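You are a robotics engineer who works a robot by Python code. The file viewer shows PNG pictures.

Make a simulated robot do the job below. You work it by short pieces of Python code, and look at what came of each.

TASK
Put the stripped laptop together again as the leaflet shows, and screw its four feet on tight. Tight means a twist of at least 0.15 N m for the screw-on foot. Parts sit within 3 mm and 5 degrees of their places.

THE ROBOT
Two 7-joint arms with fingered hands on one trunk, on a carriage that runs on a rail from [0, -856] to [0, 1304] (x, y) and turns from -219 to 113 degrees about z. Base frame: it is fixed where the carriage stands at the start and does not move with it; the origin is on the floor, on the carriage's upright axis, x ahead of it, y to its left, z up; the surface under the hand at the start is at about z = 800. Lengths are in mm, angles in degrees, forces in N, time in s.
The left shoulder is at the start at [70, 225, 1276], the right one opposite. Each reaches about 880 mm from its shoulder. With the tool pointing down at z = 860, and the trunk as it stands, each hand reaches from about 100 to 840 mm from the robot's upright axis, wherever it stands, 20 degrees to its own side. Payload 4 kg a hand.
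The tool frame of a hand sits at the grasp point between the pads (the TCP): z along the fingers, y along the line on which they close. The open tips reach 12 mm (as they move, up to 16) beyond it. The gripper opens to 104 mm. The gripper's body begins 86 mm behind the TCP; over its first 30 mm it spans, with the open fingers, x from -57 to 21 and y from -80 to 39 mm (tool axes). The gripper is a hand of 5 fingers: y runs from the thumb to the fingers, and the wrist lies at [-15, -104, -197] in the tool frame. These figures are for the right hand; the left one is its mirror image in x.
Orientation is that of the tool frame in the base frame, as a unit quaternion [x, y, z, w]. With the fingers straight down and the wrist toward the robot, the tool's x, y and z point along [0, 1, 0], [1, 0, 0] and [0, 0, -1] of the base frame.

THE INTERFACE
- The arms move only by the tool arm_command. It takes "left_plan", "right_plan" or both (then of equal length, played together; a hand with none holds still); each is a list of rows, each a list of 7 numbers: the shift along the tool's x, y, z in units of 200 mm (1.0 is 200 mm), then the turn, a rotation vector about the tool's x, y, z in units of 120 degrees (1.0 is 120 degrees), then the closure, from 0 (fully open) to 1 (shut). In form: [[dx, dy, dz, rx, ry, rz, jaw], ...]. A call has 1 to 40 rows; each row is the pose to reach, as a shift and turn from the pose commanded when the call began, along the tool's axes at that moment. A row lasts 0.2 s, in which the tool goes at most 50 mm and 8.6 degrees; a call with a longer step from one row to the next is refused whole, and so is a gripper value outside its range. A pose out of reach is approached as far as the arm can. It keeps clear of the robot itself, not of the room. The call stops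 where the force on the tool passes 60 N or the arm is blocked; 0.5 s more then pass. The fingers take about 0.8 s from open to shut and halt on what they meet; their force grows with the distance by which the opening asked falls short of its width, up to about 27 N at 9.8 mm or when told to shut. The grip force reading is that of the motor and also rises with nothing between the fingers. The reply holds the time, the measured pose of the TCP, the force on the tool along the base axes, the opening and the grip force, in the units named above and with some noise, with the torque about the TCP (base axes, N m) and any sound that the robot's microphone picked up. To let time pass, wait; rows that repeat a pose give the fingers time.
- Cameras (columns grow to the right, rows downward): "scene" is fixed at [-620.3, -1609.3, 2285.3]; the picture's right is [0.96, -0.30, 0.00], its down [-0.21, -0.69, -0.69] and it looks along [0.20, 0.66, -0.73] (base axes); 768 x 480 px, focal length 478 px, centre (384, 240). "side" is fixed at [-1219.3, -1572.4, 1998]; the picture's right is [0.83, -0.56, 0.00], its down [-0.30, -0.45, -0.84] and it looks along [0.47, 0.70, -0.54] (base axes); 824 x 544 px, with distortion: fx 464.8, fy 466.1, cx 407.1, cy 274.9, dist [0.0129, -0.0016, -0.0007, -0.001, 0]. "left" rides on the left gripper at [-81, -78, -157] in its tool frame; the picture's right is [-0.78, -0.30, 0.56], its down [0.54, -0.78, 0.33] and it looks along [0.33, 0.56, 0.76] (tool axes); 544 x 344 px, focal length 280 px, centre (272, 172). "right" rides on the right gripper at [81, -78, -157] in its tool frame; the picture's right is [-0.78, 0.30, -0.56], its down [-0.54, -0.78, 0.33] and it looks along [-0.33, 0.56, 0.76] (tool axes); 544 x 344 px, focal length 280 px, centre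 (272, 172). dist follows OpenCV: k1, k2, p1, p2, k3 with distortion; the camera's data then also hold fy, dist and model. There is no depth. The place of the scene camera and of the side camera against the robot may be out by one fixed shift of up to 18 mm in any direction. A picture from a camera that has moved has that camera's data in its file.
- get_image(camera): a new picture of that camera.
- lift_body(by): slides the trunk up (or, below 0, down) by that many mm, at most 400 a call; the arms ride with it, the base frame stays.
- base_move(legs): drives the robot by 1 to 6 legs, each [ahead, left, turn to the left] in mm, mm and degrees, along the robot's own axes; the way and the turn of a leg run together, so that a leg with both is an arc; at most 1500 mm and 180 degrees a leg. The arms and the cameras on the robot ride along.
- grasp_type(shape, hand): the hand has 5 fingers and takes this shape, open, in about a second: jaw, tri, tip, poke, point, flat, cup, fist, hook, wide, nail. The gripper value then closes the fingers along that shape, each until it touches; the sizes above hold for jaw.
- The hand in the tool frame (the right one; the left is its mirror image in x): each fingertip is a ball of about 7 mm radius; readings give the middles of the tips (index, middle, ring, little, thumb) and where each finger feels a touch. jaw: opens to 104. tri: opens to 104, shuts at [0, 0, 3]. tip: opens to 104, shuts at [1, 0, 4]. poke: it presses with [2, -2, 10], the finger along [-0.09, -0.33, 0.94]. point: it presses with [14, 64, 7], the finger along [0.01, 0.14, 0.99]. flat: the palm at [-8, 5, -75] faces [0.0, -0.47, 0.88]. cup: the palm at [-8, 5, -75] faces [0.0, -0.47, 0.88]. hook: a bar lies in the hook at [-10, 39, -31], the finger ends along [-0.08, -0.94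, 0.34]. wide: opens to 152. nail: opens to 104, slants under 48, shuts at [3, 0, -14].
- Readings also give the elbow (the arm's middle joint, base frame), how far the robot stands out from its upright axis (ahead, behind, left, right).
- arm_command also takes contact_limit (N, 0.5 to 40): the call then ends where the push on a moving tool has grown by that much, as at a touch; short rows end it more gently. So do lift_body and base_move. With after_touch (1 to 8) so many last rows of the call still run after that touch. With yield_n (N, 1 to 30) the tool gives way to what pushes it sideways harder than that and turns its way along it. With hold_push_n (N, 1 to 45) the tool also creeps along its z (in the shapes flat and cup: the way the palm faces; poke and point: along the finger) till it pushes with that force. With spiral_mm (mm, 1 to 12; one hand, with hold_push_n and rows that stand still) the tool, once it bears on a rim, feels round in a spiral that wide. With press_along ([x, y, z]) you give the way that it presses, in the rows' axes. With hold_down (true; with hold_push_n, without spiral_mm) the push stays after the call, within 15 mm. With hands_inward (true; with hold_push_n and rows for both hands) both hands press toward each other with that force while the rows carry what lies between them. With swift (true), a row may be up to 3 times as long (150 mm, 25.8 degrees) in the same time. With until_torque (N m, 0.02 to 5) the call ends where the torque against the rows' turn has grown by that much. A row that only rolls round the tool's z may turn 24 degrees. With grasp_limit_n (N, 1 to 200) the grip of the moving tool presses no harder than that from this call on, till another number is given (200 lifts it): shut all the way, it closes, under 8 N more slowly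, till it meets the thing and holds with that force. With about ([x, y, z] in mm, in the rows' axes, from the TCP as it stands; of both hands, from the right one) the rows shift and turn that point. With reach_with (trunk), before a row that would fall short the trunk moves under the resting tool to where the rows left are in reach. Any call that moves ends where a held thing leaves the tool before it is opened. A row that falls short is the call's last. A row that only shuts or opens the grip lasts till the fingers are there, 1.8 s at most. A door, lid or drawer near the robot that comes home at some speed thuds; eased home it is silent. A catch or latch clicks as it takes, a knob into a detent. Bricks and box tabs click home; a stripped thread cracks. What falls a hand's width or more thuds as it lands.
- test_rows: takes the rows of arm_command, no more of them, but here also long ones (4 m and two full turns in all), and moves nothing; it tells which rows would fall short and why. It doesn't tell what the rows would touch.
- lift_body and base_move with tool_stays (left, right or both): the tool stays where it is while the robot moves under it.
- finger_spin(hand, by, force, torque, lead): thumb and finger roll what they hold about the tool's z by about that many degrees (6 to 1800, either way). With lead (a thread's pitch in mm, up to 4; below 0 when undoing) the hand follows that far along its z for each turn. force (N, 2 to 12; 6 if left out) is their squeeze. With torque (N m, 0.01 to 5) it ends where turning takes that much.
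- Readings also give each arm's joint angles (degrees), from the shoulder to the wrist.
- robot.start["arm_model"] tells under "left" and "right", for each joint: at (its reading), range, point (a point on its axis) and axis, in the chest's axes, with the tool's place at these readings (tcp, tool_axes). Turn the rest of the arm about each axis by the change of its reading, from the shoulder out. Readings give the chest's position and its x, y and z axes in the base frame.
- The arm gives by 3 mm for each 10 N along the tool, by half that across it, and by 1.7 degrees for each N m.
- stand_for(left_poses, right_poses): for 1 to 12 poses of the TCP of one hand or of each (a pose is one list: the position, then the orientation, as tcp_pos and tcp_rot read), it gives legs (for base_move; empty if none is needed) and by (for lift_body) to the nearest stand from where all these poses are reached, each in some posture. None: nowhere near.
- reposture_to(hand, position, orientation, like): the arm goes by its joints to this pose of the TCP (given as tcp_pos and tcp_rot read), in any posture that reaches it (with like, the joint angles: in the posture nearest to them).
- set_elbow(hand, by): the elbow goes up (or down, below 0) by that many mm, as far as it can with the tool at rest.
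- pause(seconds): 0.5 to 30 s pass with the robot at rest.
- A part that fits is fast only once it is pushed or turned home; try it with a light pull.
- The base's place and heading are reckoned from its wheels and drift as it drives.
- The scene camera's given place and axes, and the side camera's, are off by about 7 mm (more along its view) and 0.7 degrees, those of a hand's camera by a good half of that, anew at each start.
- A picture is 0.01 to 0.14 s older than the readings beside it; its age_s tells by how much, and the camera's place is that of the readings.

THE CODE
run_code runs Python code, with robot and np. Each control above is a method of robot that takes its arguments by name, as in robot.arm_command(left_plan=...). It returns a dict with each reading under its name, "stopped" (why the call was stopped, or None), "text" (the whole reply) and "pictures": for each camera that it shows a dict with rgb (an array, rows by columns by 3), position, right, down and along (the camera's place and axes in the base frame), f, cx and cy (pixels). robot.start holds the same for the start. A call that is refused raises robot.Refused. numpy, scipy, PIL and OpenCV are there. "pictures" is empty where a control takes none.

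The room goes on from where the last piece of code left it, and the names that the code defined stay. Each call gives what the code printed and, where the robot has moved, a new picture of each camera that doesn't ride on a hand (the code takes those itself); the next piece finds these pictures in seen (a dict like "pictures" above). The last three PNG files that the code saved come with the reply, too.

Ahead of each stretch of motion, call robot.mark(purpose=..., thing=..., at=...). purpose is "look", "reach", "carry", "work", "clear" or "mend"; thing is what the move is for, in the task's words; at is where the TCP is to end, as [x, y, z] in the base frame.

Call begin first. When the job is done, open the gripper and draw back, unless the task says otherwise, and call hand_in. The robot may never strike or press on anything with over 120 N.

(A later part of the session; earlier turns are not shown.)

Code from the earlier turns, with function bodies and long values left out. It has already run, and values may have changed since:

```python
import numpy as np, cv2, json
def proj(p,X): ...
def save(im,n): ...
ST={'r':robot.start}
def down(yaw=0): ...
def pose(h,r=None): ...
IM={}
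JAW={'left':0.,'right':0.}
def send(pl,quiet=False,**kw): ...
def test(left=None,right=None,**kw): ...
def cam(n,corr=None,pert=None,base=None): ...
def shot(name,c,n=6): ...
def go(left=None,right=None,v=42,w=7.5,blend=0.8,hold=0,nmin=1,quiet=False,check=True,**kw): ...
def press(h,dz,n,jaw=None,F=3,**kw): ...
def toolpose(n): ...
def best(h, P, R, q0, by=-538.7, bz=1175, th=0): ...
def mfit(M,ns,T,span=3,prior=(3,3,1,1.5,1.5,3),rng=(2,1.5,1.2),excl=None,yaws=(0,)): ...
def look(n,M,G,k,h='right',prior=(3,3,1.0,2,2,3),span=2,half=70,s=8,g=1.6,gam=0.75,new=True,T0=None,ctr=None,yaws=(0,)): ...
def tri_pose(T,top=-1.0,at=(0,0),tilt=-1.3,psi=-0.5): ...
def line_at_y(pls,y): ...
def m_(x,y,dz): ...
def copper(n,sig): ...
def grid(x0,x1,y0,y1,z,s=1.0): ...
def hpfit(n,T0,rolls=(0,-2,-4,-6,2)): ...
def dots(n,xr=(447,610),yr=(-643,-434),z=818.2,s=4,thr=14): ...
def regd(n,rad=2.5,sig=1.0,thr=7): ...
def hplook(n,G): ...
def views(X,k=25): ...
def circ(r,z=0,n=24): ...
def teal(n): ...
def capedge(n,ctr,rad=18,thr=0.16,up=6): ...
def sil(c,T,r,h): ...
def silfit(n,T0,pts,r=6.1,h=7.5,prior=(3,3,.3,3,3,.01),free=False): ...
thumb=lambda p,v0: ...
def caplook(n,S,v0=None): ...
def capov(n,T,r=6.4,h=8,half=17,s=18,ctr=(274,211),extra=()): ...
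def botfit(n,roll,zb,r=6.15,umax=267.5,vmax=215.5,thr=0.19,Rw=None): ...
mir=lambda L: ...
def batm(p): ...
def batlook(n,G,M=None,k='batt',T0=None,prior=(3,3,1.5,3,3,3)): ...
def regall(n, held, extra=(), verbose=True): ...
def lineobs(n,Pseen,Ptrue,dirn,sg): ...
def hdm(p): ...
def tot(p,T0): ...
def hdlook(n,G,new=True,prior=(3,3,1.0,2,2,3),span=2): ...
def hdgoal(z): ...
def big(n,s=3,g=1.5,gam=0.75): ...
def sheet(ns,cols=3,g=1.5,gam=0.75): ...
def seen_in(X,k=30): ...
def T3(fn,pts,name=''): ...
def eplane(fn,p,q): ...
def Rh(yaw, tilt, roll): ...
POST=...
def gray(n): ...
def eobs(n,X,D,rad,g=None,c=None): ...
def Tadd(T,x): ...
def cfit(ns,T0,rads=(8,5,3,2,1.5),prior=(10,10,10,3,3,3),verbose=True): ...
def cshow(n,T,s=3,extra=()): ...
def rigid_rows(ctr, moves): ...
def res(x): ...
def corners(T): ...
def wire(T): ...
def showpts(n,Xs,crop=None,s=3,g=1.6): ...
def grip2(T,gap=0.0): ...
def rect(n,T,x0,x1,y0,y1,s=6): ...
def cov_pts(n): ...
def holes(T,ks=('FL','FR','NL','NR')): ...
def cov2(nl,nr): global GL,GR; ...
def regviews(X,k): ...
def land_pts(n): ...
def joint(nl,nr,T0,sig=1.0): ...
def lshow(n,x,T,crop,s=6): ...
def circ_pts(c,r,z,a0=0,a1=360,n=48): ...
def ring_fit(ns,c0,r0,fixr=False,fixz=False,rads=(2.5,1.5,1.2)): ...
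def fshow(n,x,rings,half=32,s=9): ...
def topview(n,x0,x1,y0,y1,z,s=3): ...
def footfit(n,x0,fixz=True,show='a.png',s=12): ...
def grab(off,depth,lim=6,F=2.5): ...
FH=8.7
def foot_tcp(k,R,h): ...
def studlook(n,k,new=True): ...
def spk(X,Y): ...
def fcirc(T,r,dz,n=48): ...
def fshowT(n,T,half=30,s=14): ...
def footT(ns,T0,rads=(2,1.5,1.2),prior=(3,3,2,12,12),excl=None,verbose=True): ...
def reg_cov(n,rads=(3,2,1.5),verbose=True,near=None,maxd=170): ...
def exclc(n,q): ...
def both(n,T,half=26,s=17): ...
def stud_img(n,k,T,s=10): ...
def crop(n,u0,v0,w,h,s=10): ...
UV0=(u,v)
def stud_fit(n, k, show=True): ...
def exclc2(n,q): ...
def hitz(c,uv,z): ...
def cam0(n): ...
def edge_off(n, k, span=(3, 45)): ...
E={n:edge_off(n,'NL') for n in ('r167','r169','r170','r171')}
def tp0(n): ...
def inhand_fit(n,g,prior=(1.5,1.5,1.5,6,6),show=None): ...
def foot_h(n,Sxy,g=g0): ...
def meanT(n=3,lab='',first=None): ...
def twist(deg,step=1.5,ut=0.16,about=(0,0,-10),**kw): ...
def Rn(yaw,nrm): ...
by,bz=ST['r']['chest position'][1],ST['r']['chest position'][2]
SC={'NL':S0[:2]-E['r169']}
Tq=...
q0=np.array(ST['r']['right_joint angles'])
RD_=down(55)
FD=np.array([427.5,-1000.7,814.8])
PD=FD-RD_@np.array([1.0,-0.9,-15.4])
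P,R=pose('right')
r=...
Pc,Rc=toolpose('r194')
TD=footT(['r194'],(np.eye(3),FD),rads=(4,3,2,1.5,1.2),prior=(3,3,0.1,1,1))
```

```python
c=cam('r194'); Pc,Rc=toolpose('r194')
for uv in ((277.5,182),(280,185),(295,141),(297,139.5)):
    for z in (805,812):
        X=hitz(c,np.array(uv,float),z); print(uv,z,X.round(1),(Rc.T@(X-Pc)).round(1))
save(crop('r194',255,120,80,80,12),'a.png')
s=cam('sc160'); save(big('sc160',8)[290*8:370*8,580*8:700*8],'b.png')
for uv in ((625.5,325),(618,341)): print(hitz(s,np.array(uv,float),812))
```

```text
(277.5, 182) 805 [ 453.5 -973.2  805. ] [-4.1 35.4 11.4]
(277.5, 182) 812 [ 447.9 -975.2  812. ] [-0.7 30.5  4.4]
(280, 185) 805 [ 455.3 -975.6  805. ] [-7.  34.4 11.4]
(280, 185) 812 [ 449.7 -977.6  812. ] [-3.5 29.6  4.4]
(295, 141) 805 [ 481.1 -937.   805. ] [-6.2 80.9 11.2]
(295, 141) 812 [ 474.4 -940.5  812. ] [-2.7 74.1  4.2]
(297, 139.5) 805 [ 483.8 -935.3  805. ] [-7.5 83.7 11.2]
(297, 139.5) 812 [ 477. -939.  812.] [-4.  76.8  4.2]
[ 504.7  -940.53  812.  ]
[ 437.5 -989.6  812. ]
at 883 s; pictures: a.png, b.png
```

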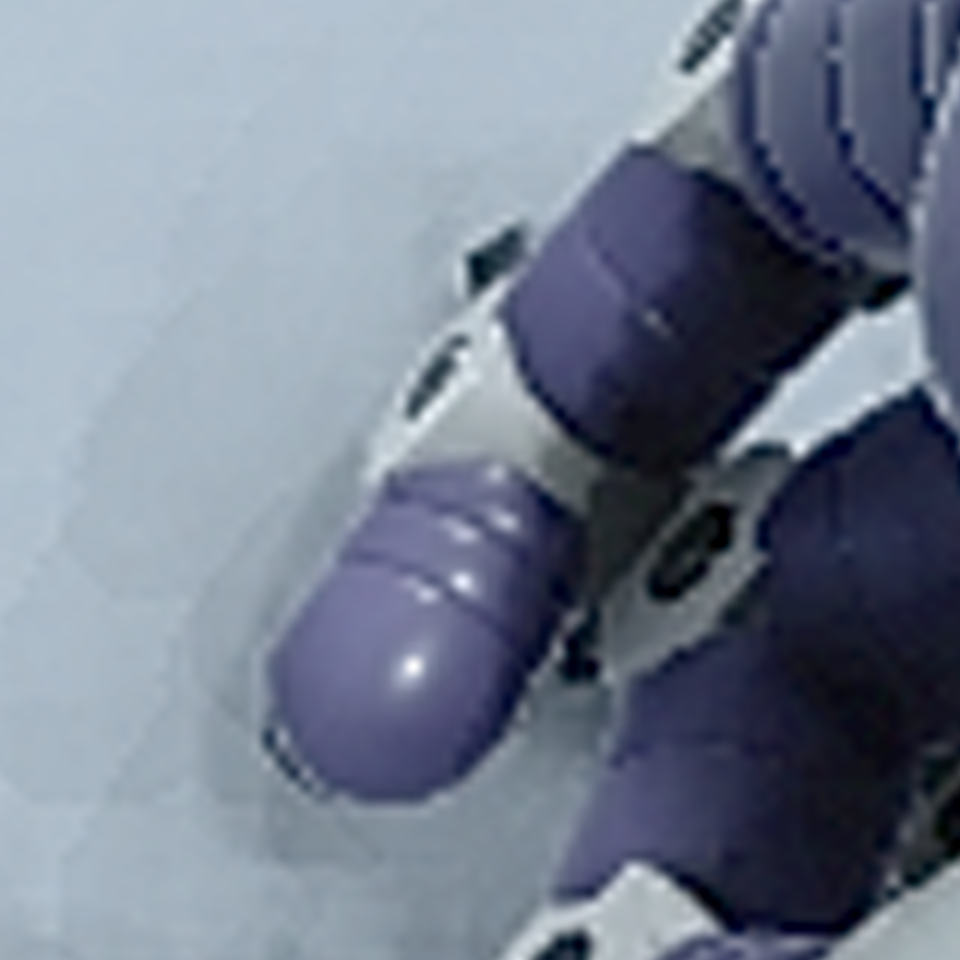

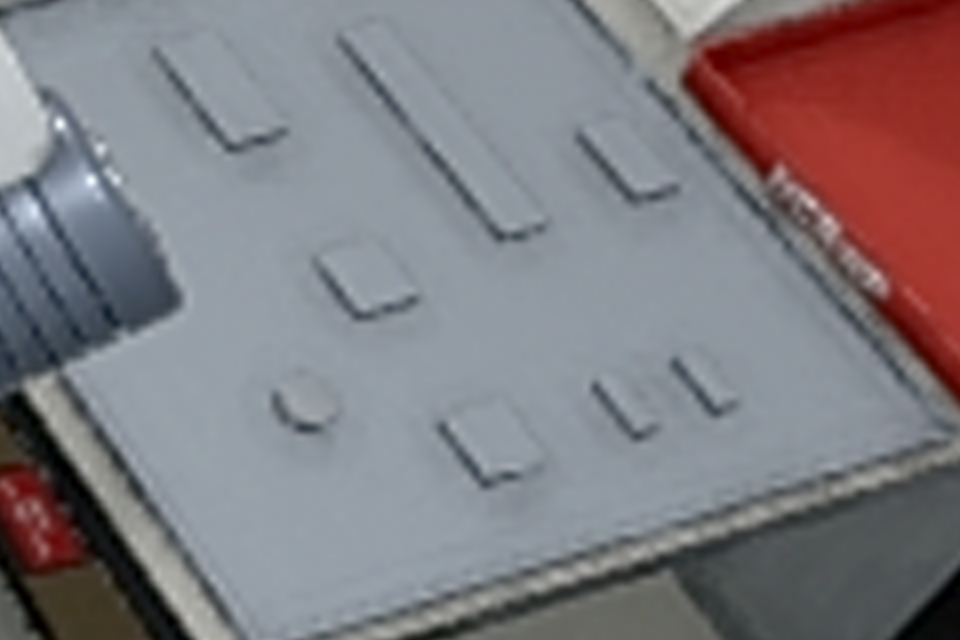

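```python
j=JAW['right']
r=send({'right_plan':[[0.4/200*min(1,z/9),-1.5/200*min(1,z/9),z/200,0,0,0,j] for z in (4.5,9,13,15,16,17,18,19,20,21,22)]},contact_limit=2); print(r.get('right_touch'))
shot('r195','right',3); T=inhand_fit('r195',np.array([1.0,-0.9,-15.4]),prior=(1.5,1.5,0.05,1,1)); Pc,Rc=tp0('r195'); g=Rc.T@(T[1]-Pc)
if r.get('right_touch') and abs(g[0]-1.0)<1.8 and abs(g[1]+0.9)<2.5:
    r=press('right',0,2,jaw=1.0,F=2.0,grasp_limit_n=7); print(r['right_fingertips'])
    shot('r196','right',2)
    if 14<r['right_finger_gap']<26:
        robot.mark(purpose='carry',thing='screw-on foot',at=[599.8,-710.5,831])
        r=send({'right_plan':[[0,0,-5/200,0,0,0,1],[0,0,-12/200,0,0,0,1]]}); shot('r197','right',2)
        for n in ('r196','r197'): inhand_fit(n,np.array([1.0,-0.9,-15.4]),prior=(1.5,1.5,0.05,6,6))
save(np.hstack([crop(n,UV0[0]-35,UV0[1]-40,70,80,9) for n in ('r195','r196','r197') if n in IM]),'a.png')
```

```text
t=887.9 stopped=stopped in row 9 (right hand): the force on the tool changed by as much as was asked; the commanded pose now lies on the row's line, as far along as the tool got
 right [  428.4 -1000.    797.6] yaw 55.4 tilt 0.1 F [0.4, -0.1, 0.0] T [0.02, -0.01, -0.01] gap 36.4 grip 0.1 q [42, 78, -82, 80, 138, -37, -90]
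  | right_touch: [[4.8, 22.3, -6.3], -, -, -, -]
  | right joints allow a turn about the tool's z of: [20.0, -130.0]
  | stopped in row 9 (right hand): the force on the tool changed by as much as was asked; the commanded pose now lies on the row's line, as far along as the tool got
[[4.8, 22.3, -6.3], None, None, None, None]
r195 in tool [  0.65  -1.21 -15.4 ] [ 0.03 -0.01 -1.  ]
t=890.7 stopped=None
 right [  429.  -1002.2   798.2] yaw 55.4 tilt 0.2 F [-0.7, -0.9, 3.5] T [0.01, -0.02, -0.04] gap 17.5 grip 7.6 q [42, 78, -82, 80, 138, -37, -90]
  | left_mean force: [-0.01, 0.04, 0.22]
  | right_mean force: [-0.75, -0.48, 2.71]
  | right_touch: [[0.1, 9.7, -10.5], -, -, -, [1.3, -11.9, -10.8]]
  | right joints allow a turn about the tool's z of: [20.0, -130.0]
[[3.4, 15.0, -14.4], [-8.4, -3.7, -55.8], [-25.0, -6.9, -63.3], [-36.2, -6.7, -68.6], [2.9, -17.6, -15.6]]
t=892.1 stopped=None
 right [  427.4 -1001.1   809. ] yaw 55.4 tilt 0.2 F [0.8, 0.3, 0.6] T [0.02, -0.01, 0.02] gap 16.9 grip 7.2 q [43, 79, -82, 82, 136, -37, -89]
  | right_touch: [[1.3, 9.9, -10.8], -, -, -, [1.5, -11.7, -11.2]]
  | right joints allow a turn about the tool's z of: [20.0, -130.0]
r196 in tool [  0.76  -0.85 -15.4 ] [ 0.04  0.02 -1.  ]
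r197 in tool [  0.83  -0.89 -15.4 ] [ 0.04  0.04 -1.  ]
at 893 s; pictures: scene, side, a.png
```

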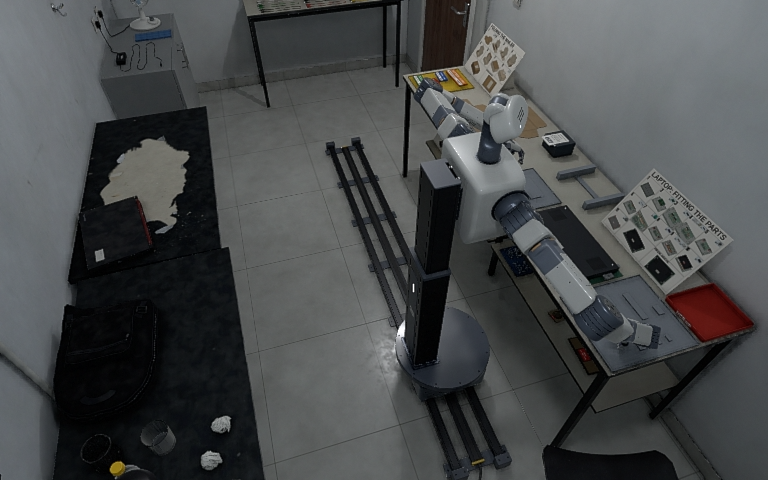

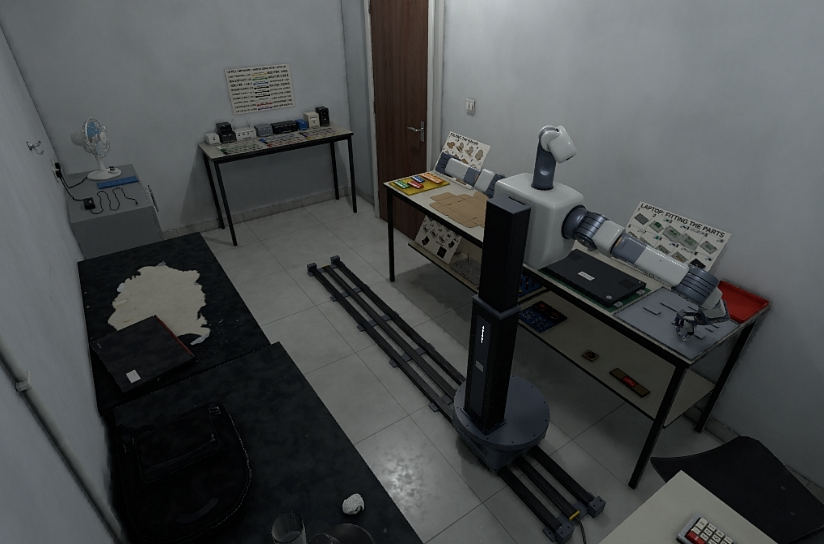

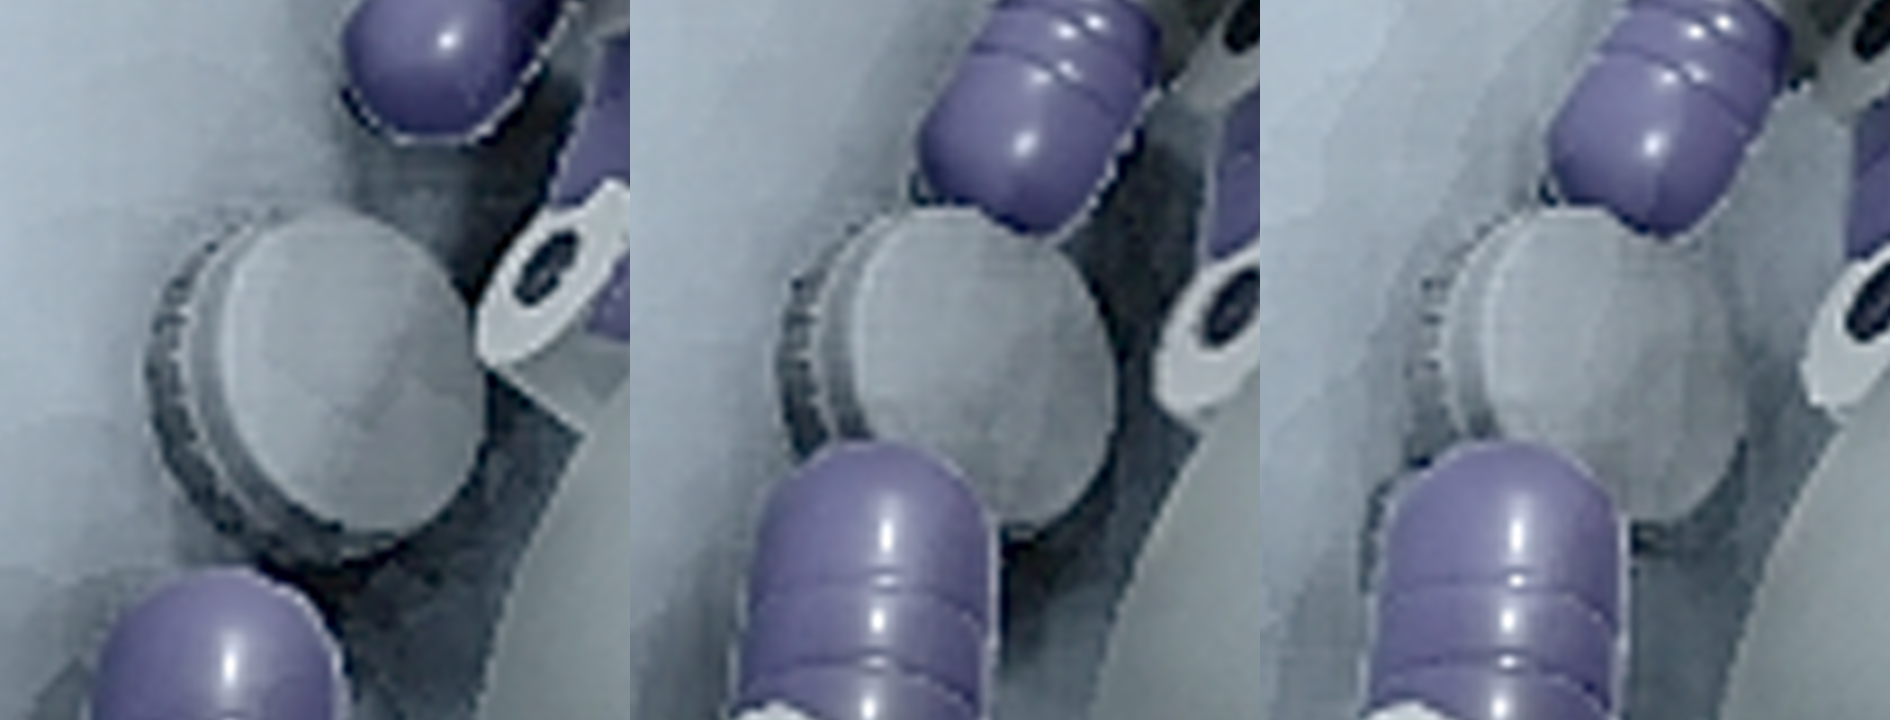

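```python
gN=np.array([0.6,-0.7,-15.0]); Rt=down(55.4); P,R=pose('right')
Pt=np.r_[600.0,-710.3,838.6+5+FH]-Rt@gN; Ps=Pt-Rt[:,0]*19+[0,0,2]; print(Pt,Ps)
r=go(right=[(P+[8,14,22],Rt,1.0,18),(np.array([560,-800,846.]),Rt,1.0,42),(Ps+[-3,-14,3],Rt,1.0,30),(Ps,Rt,1.0,10)])
shot('r198','right',5); reg_cov('r198'); E['r198']=edge_off('r198','FR')
T=inhand_fit('r198',gN,prior=(1.5,1.5,0.05,6,6))
save(stud_fit('r198','FR'),'a.png'); save(big('r198',3),'b.png')
```

```text
[ 600.89 -710.06  837.3 ] [ 616.53 -720.85  839.3 ]
t=898.2 stopped=None
 right [ 619.6 -721.   839.8] yaw 55.3 tilt 0.4 F [0.1, -0.6, -0.4] T [0.02, 0.02, 0.03] gap 17.4 grip 6.9 q [65, 41, -90, 73, 98, -36, -34]
  | right_touch: [[-0.8, 9.6, -9.3], -, -, -, [-0.6, -11.4, -10.9]]
  | right joints allow a turn about the tool's z of: [0.0, -60.0]
reg_cov r198 81 med 0.15 shift [0.57 0.77 1.16]
r198 0 20 -1.40 +- 0.08
r198 1 34 -1.32 +- 0.09
r198 in tool [ -0.41  -1.21 -15.  ] [-0.03 -0.05 -1.  ]
at 899 s; pictures: scene, side, a.png, b.png
```

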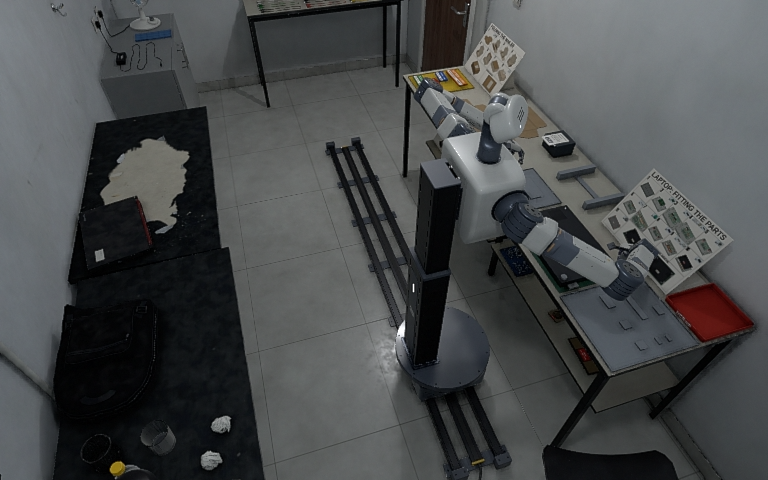

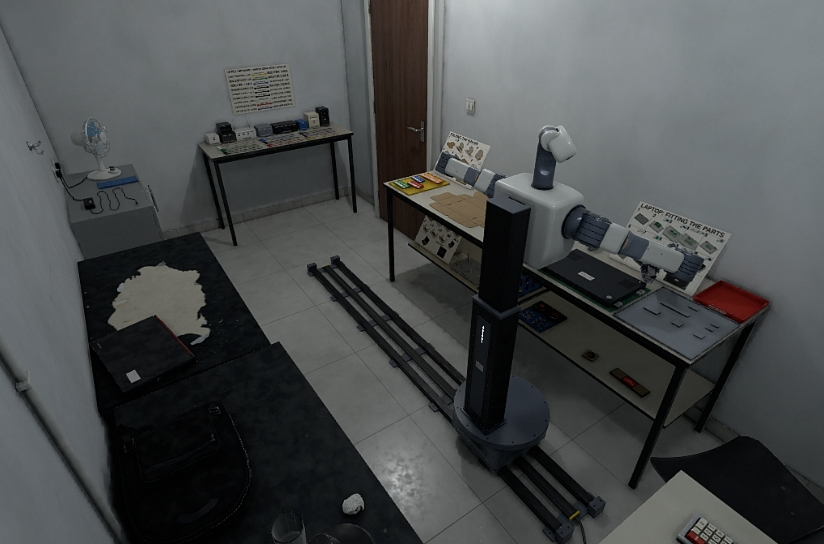

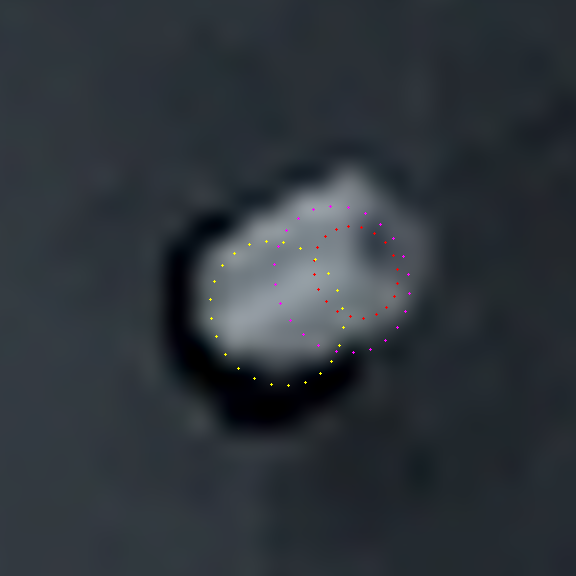

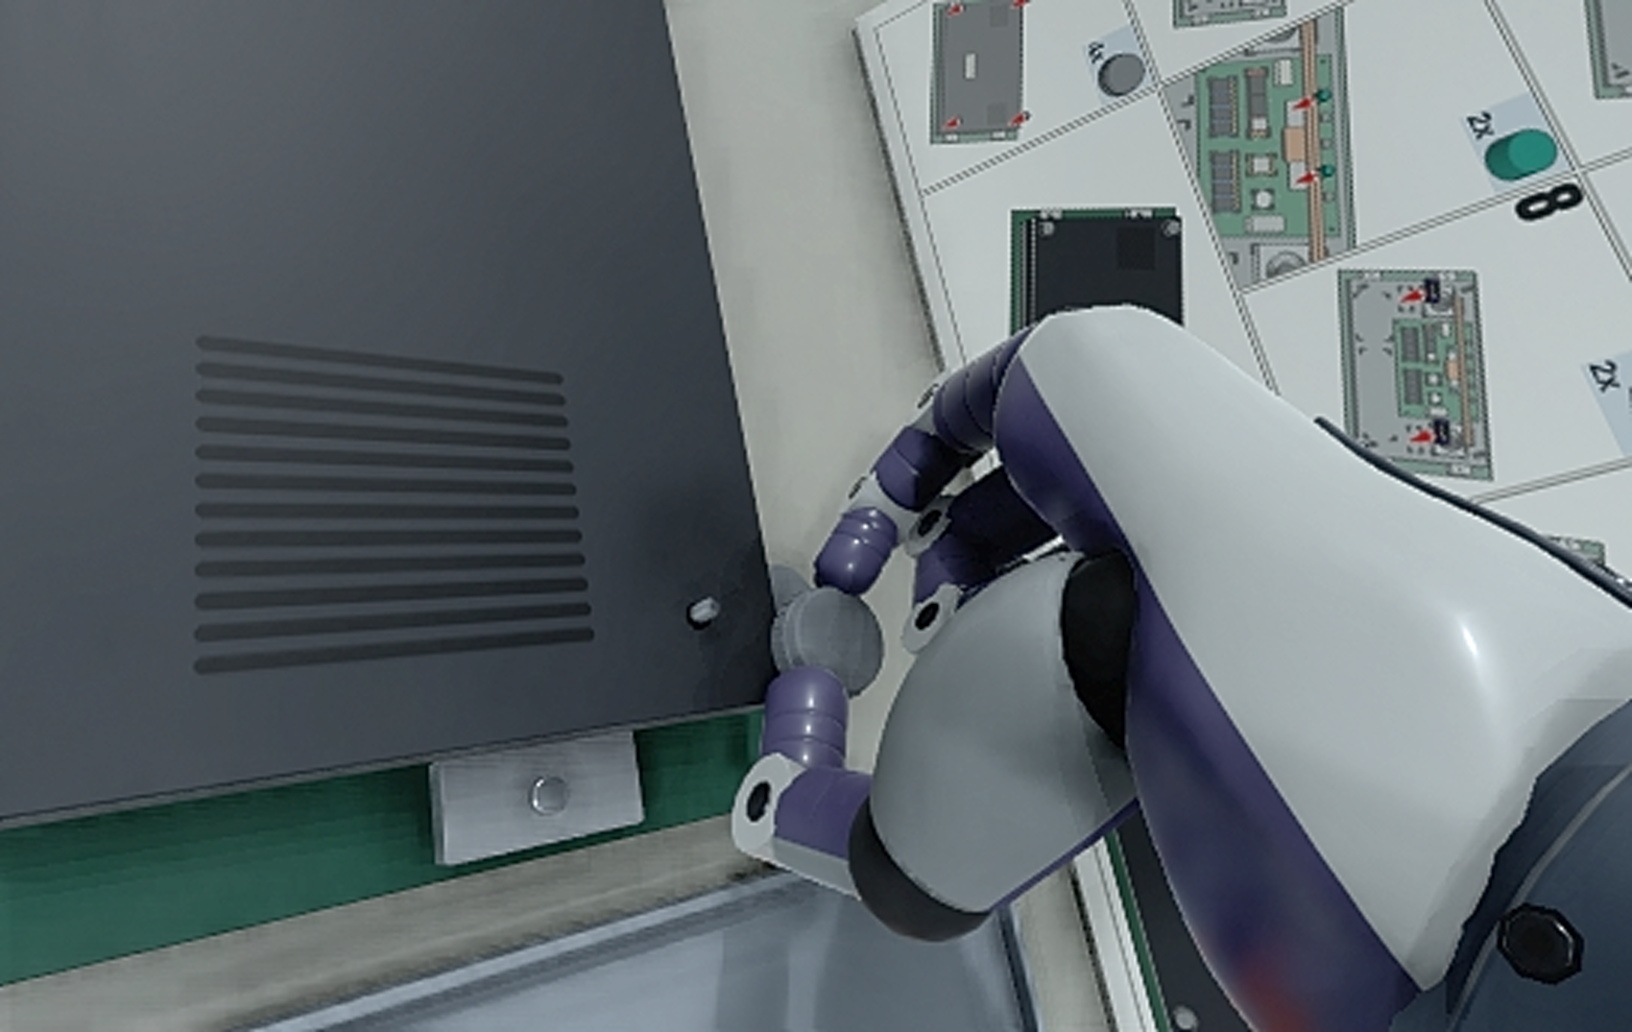

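```python
S=hitz(cam0('r198'),proj(cam('r198'),np.r_[POST['FR'],838.6])+[0.4,-1.15],838.6); SC['FR']=S[:2]-E['r198']; print(S,SC['FR'])
T=inhand_fit('r198',gN+[-0.6,-0.3,0],prior=(1.5,1.5,0.05,6,6),show='a.png'); print(T[1],T[1]-FH*T[0][:,2],tp0('r198')[0],ST['r']['right_fingertips'])
save(np.hstack([crop(n,UV0[0]-35,UV0[1]-40,70,80,12) for n in ('r197','r198')]),'b.png')
P,R=pose('right'); test(right=[(Pt,Rt,1.0,10),(Pt-[0,0,9],Rt,1.0,10),(Pt-[0,0,9],down(25),1.0,10)])
```

```text
[ 598.93 -710.81  838.6 ] [ 600.33 -709.49]
r198 in tool [ -0.48  -1.19 -15.  ] [-0.03 -0.04 -1.  ]
[ 618.56 -723.52  854.91] [ 618.51 -723.07  846.22] [ 618.83 -722.22  839.92] [[2.8, 15.9, -14.1], [-7.6, -2.6, -58.8], [-24.6, -3.8, -65.5], [-37.2, -4.8, -71.3], [1.6, -17.2, -14.6]]
10 rows: every row is in reach
right fingertips at the last pose, as now bent (base frame): [[612.0, -702.0, 842.0], [601.0, -719.0, 887.0], [607.0, -735.0, 893.0], [611.0, -746.0, 899.0], [582.0, -715.0, 842.0]]
at 901 s; pictures: scene, side, a.png, b.png
```

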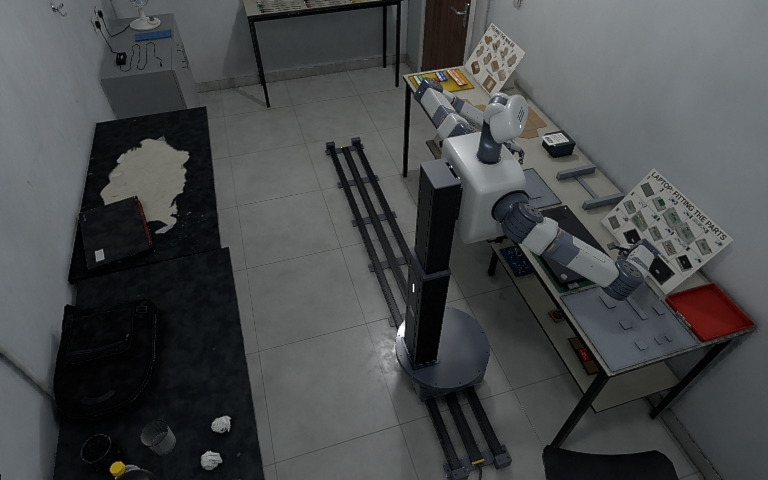

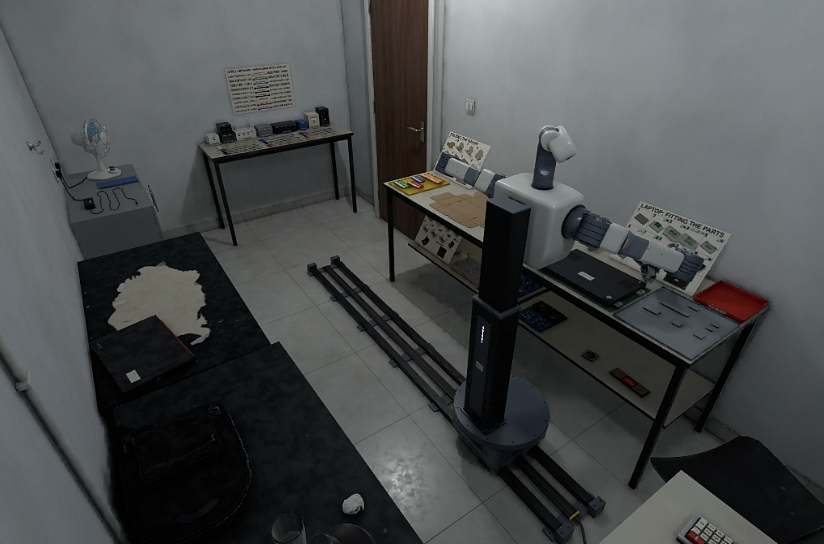

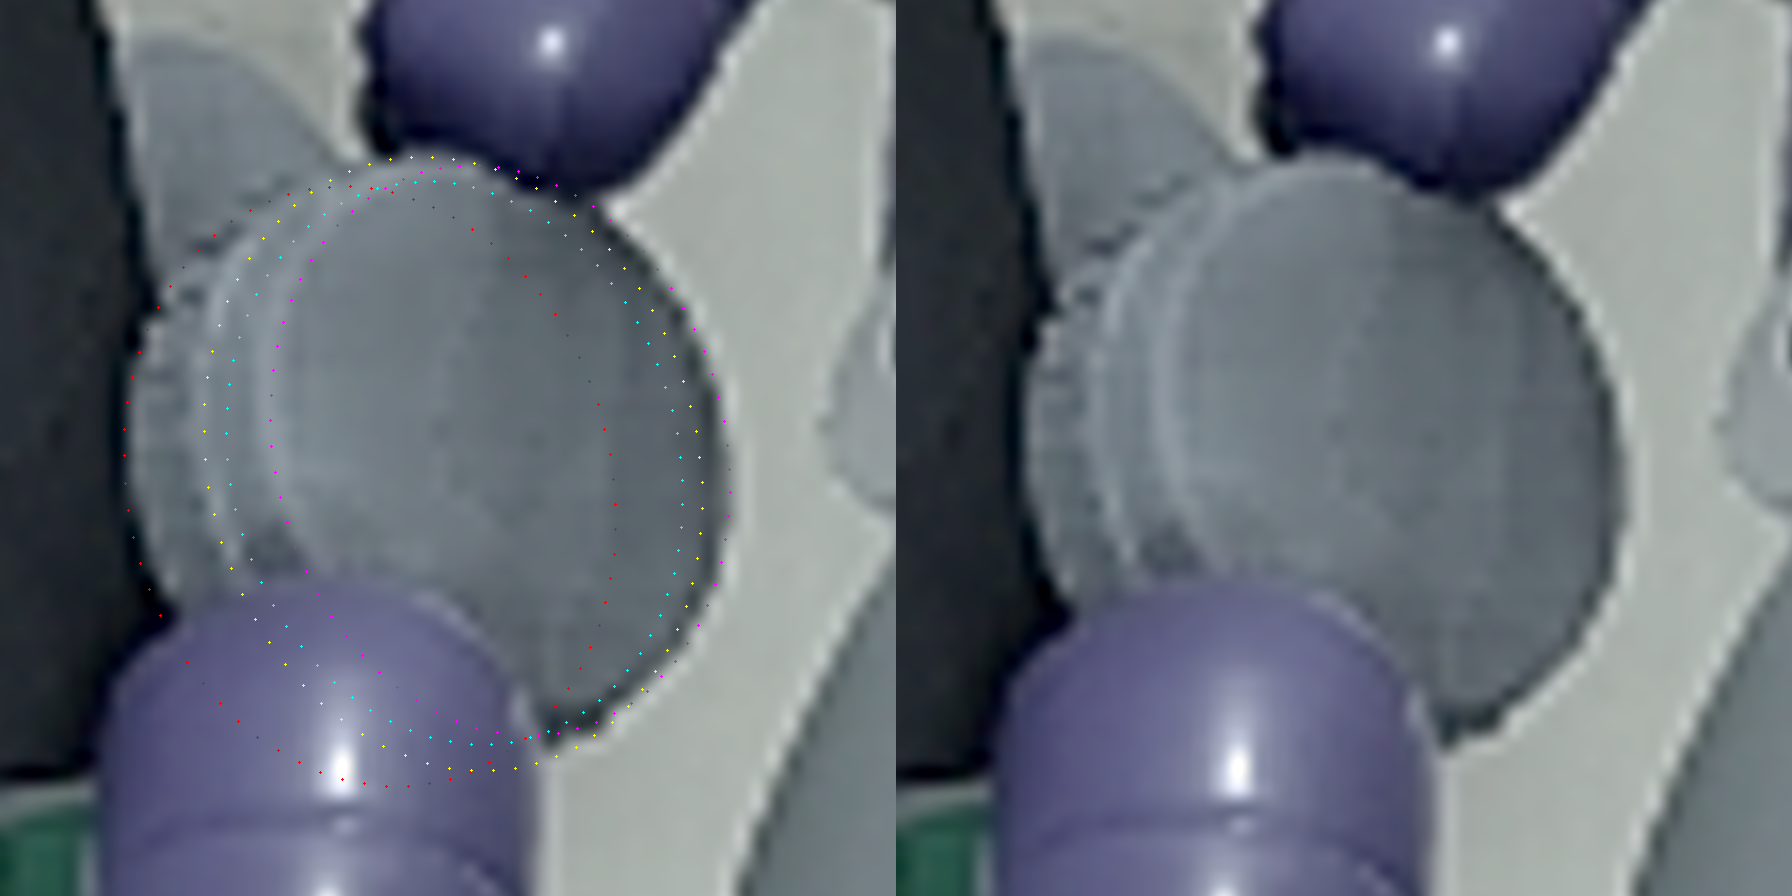

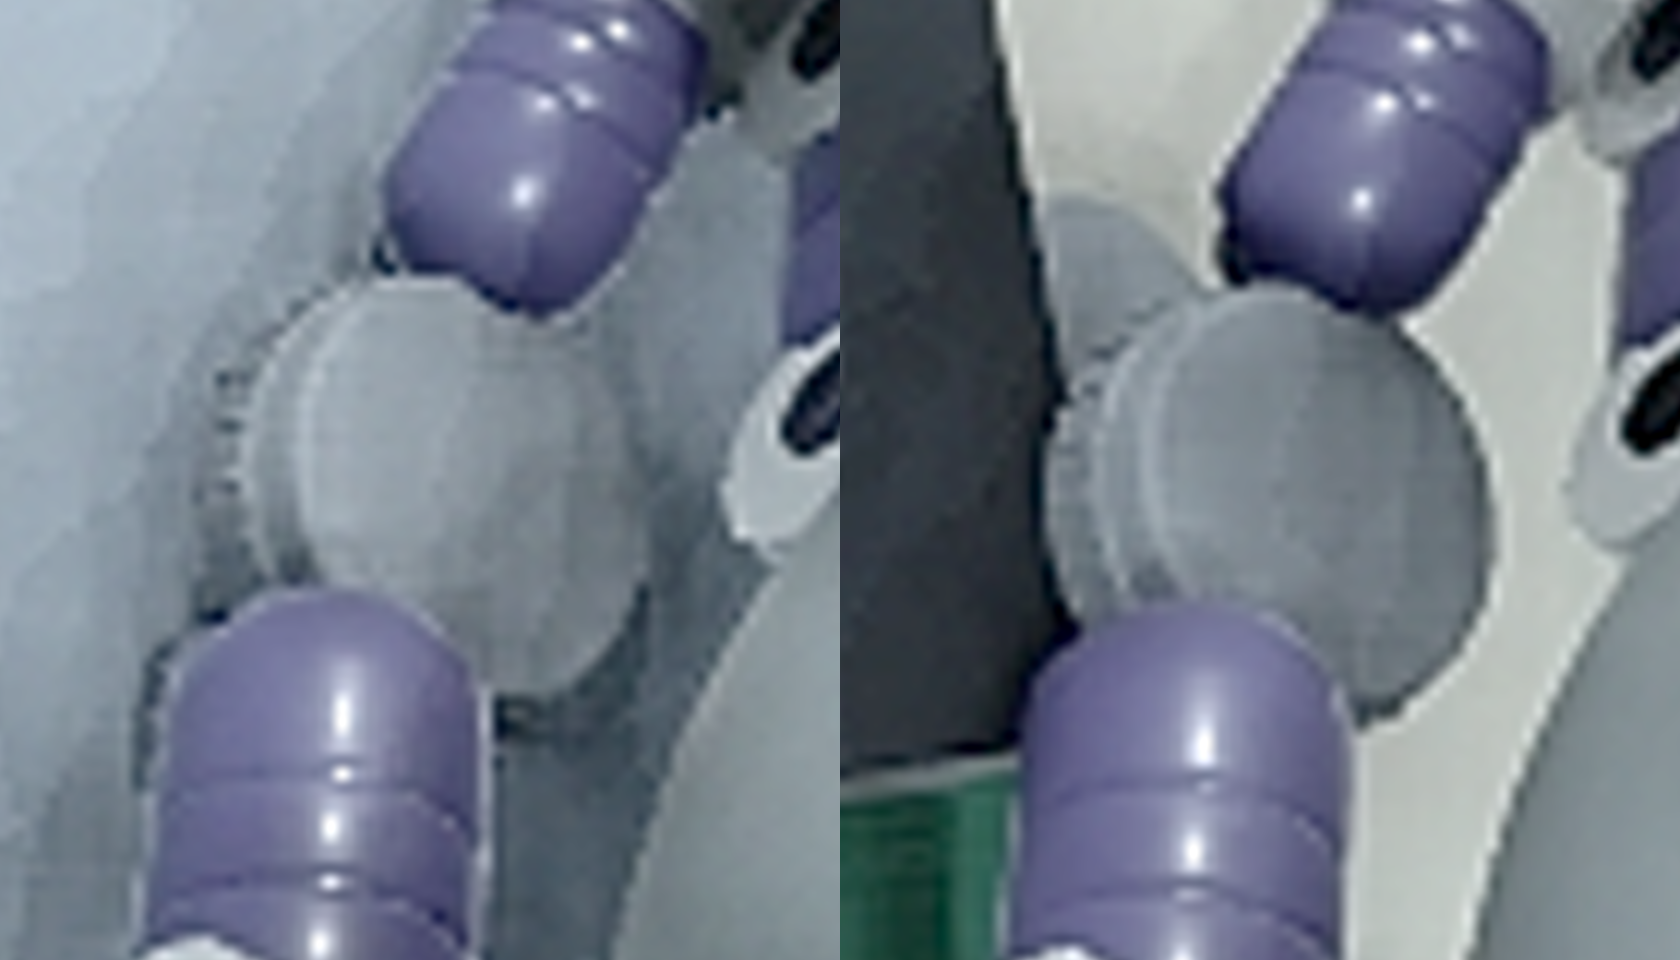

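```python
def over_stud(n,k,g,show='a.png'):
    shot(n,'right',3); reg_cov(n); E[n]=edge_off(n,k)
    T=inhand_fit(n,g,prior=(1.5,1.5,0.05,5,5),show=show); B=T[1]-FH*T[0][:,2]; S=SC[k]+E[n]; print('bottom',B.round(2),'stud',S.round(2),'corr',(S-B[:2]).round(2)); return T,B,S
P,R=pose('right'); gN=np.array([-0.45,-1.2,-15.0]); d=R.T@np.array([-19.6,12.3,-3.5])
r=send({'right_plan':[list(d*f/200)+[0,0,0,1] for f in (0.35,0.7,0.92,1.0)]})
T,B,S=over_stud('r199','FR',gN)
corr=S-B[:2]
if np.all(np.isfinite(corr)) and np.linalg.norm(corr)<3:
    P,R=pose('right'); d=R.T@np.r_[corr,0]; h=B[2]-838.6
    r=send({'right_plan':[[d[0]/200,d[1]/200,z/200,0,0,0,1] for z in np.arange(max(0.5,h-2.5),h+3.6,1.0)]},contact_limit=1.5)
    F,Tq=meanT(1,'on stud',r)
    T,B,S=over_stud('r200','FR',gN,show='b.png'); foot_h('r200',S,g=gN)
```

```text
t=904.6 stopped=None
 right [ 599.1 -709.3  836.7] yaw 55.3 tilt 0.4 F [0.2, -1.0, 0.7] T [-0.02, 0.0, -0.01] gap 16.6 grip 7.0 q [66, 42, -93, 78, 94, -33, -28]
  | right_touch: [[0.3, 10.0, -9.9], -, -, -, [0.9, -12.6, -11.7]]
  | right joints allow a turn about the tool's z of: [0.0, -80.0]
reg_cov r199 69 med 0.15 shift [0.13 0.28 1.22]
r199 0 3 -0.98 +- 0.07
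r199 1 8 -0.66 +- 0.24
r199 in tool [  0.57  -1.38 -14.99] [ 0.03  0.01 -1.  ]
bottom [ 597.64 -710.37  843.63] stud [ 599.35 -710.15] corr [1.71 0.22]
t=908.5 stopped=stopped in row 6 (right hand): the force on the tool changed by as much as was asked; the commanded pose now lies on the row's line, as far along as the tool got
 right [ 601.4 -710.8  830.8] yaw 55.3 tilt 0.4 F [-0.2, 0.1, 0.0] T [-0.03, 0.01, -0.01] gap 16.6 grip 6.6 q [65, 42, -93, 77, 94, -32, -29]
  | right_touch: [[-0.4, 10.2, -9.5], -, -, -, [-0.6, -12.3, -11.0]]
  | right joints allow a turn about the tool's z of: [0.0, -80.0]
  | stopped in row 6 (right hand): the force on the tool changed by as much as was asked; the commanded pose now lies on the row's line, as far along as the tool got
on stud F [-0.58 -0.23 -0.2 ] T [-0.01 -0.01 -0.01] Tz [-0.01 -0.01] tcp [601.4, -710.8, 830.8] yaw 55.3 grip 7.5 [[0.4, 9.6, -8.3], None, None, None, [0.0, -12.2, -11.2]] [[3.0, 14.5, -12.9], [2.1, -18.1, -14.3]]
reg_cov r200 70 med 0.13 shift [-0.87  0.86  0.93]
r200 1 8 -1.18 +- 0.27
r200 in tool [  0.62  -1.91 -15.  ] [-0.03 -0.04 -1.  ]
bottom [ 599.42 -710.64  838.89] stud [    nan -710.67] corr [  nan -0.03]
r200 in tool [  0.87  -1.75 -15.  ] [ 0.01 -0.   -1.  ]
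  top z nan  gap nan  miss [nan nan]
at 910 s; pictures: scene, side, a.png, b.png
```

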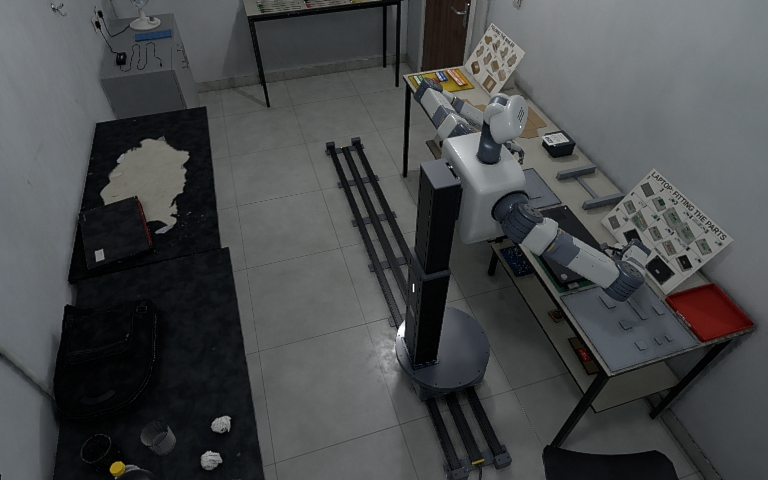

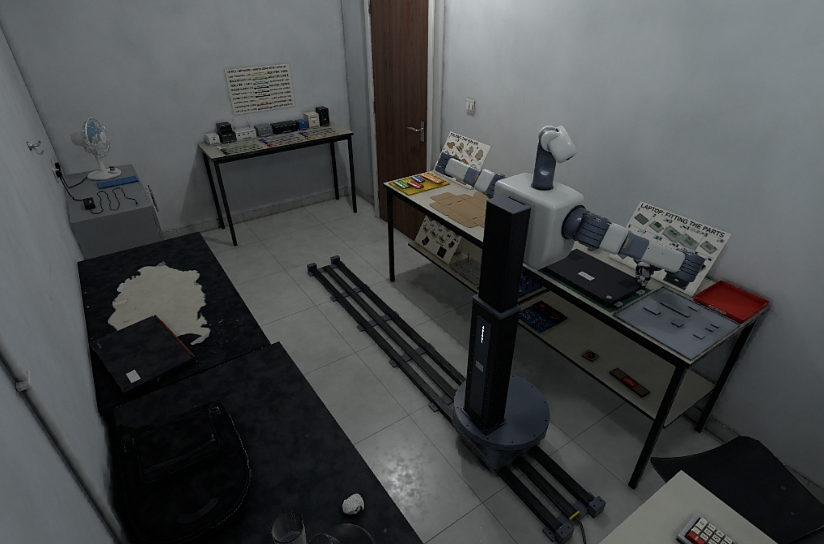

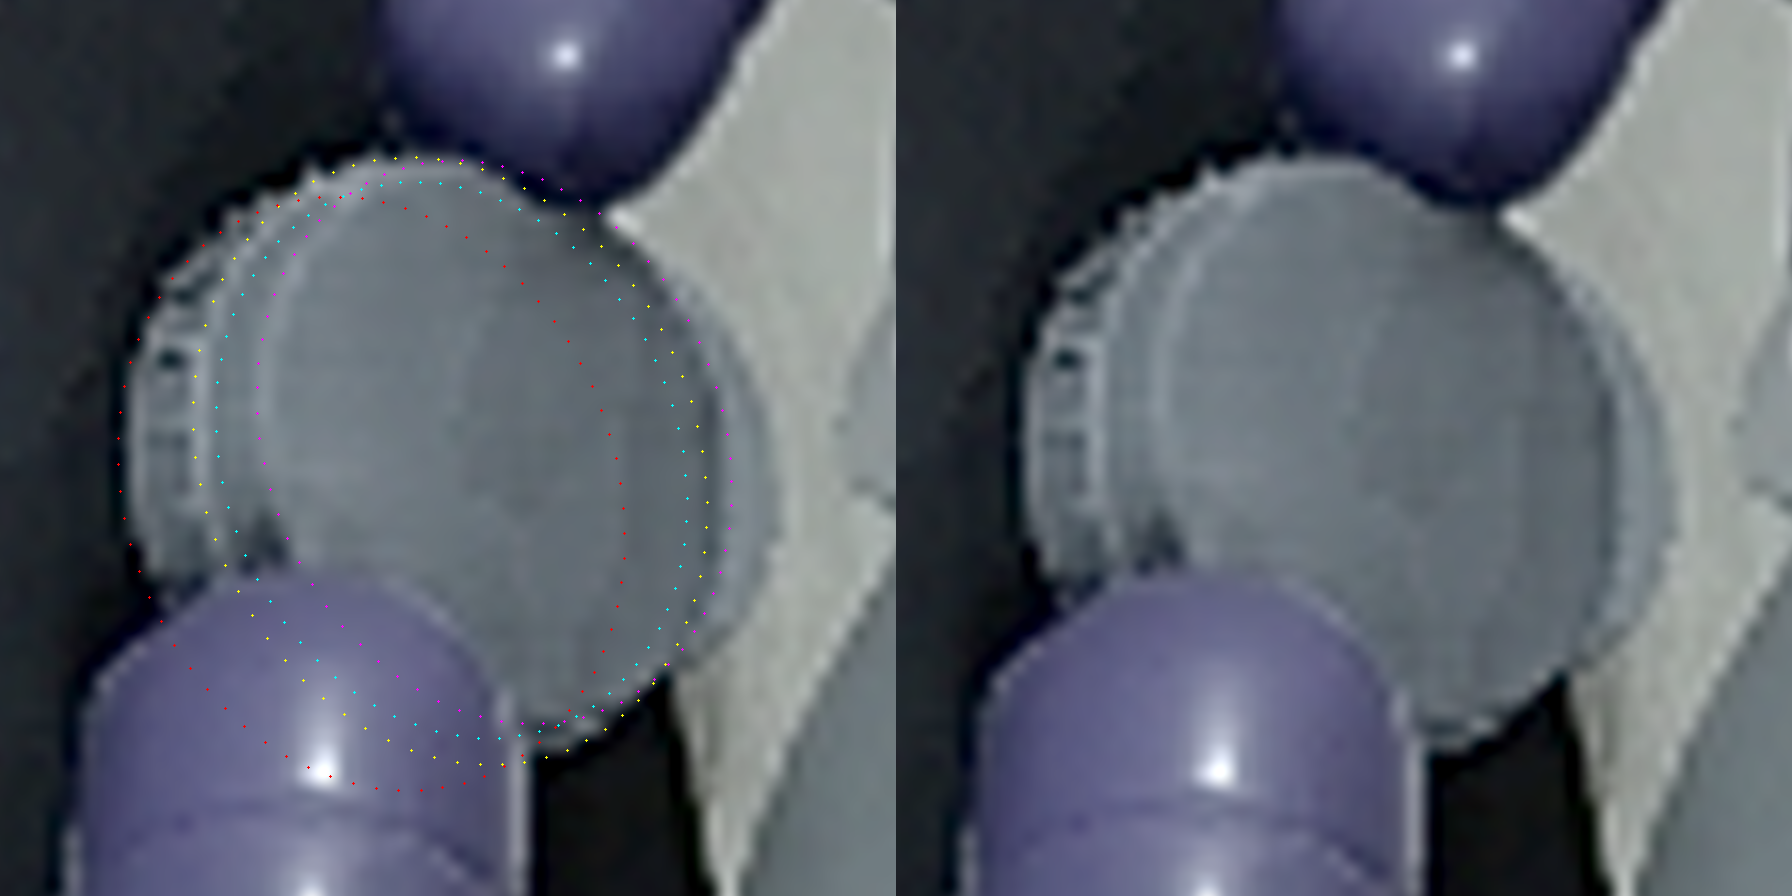

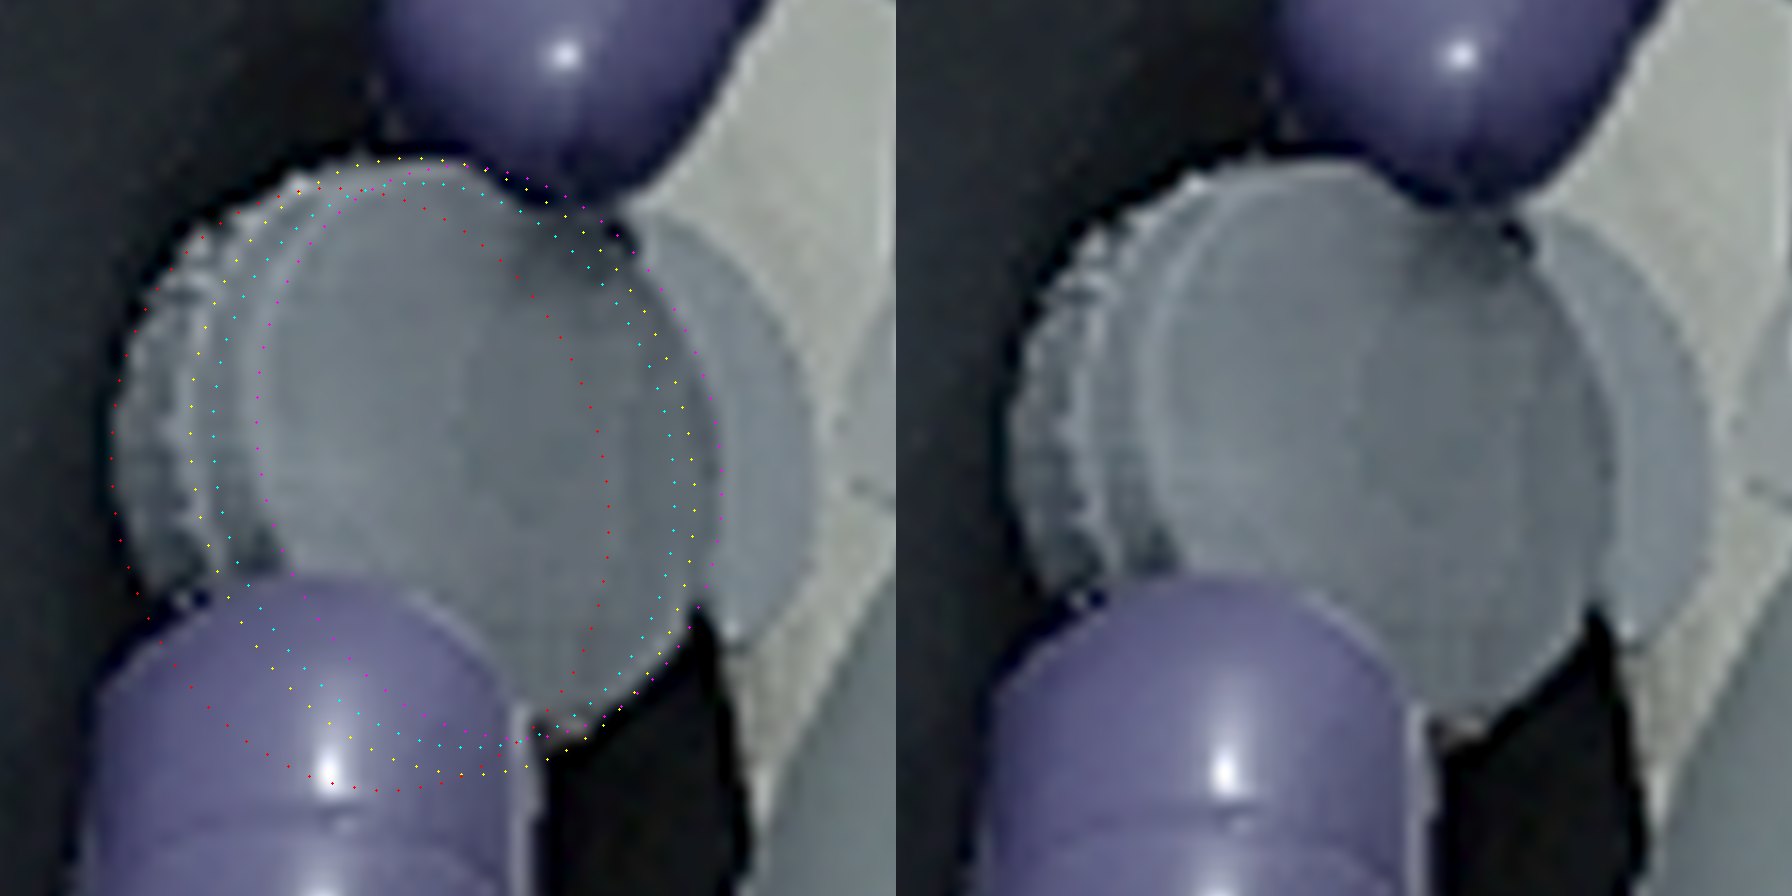

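```python
SR={'FR':hitz(cam('r198'),proj(cam('r198'),np.r_[POST['FR'],838.6])+[0.4,-1.15],838.6)[:2]}; print(SR)
def foot_hr(n,Sxy,g):
    T=inhand_fit(n,g,prior=(1.5,1.5,0.05,0.5,0.5)); uv=proj(cam0(n),T[1]); c=cam(n); C=c['position']; d=hitz(c,uv,845)-C
    t=((Sxy-C[:2])@d[:2])/(d[:2]@d[:2]); X=C+t*d; Pc,Rc=toolpose(n); print('  top z %.2f  gap %.2f  miss %s in tool %s tcp %s'%(X[2],X[2]-842.7,(X[:2]-Sxy).round(2),(Rc.T@(X-Pc)).round(2),Pc.round(2))); return X
for n in ('r199','r200'): foot_hr(n,SR['FR'],gN)
print([ (n,IM[n]['state']['right_tcp_pos'],tp0(n)[0].round(2)) for n in ('r198','r199','r200')])
save(big('r200',3),'a.png')
```

```text
{'FR': array([ 600.22, -709.72])}
r199 in tool [  0.59  -1.45 -14.99] [ 0.01 -0.   -1.  ]
  top z 850.20  gap 7.50  miss [-0.06  0.29] in tool [ -1.24   0.44 -11.63] tcp [ 598.87 -709.05  838.57]
r200 in tool [  0.87  -1.75 -15.  ] [ 0.01 -0.   -1.  ]
  top z 846.11  gap 3.41  miss [-0.02  0.09] in tool [ -0.41  -0.43 -12.63] tcp [ 600.11 -709.    833.48]
[('r198', [619.6, -721.0, 839.8], array([ 618.83, -722.22,  839.92])), ('r199', [599.1, -709.3, 836.7], array([ 598.72, -709.34,  837.34])), ('r200', [601.4, -710.8, 830.8], array([ 601.02, -709.79,  832.59]))]
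at 910 s; pictures: a.png
```

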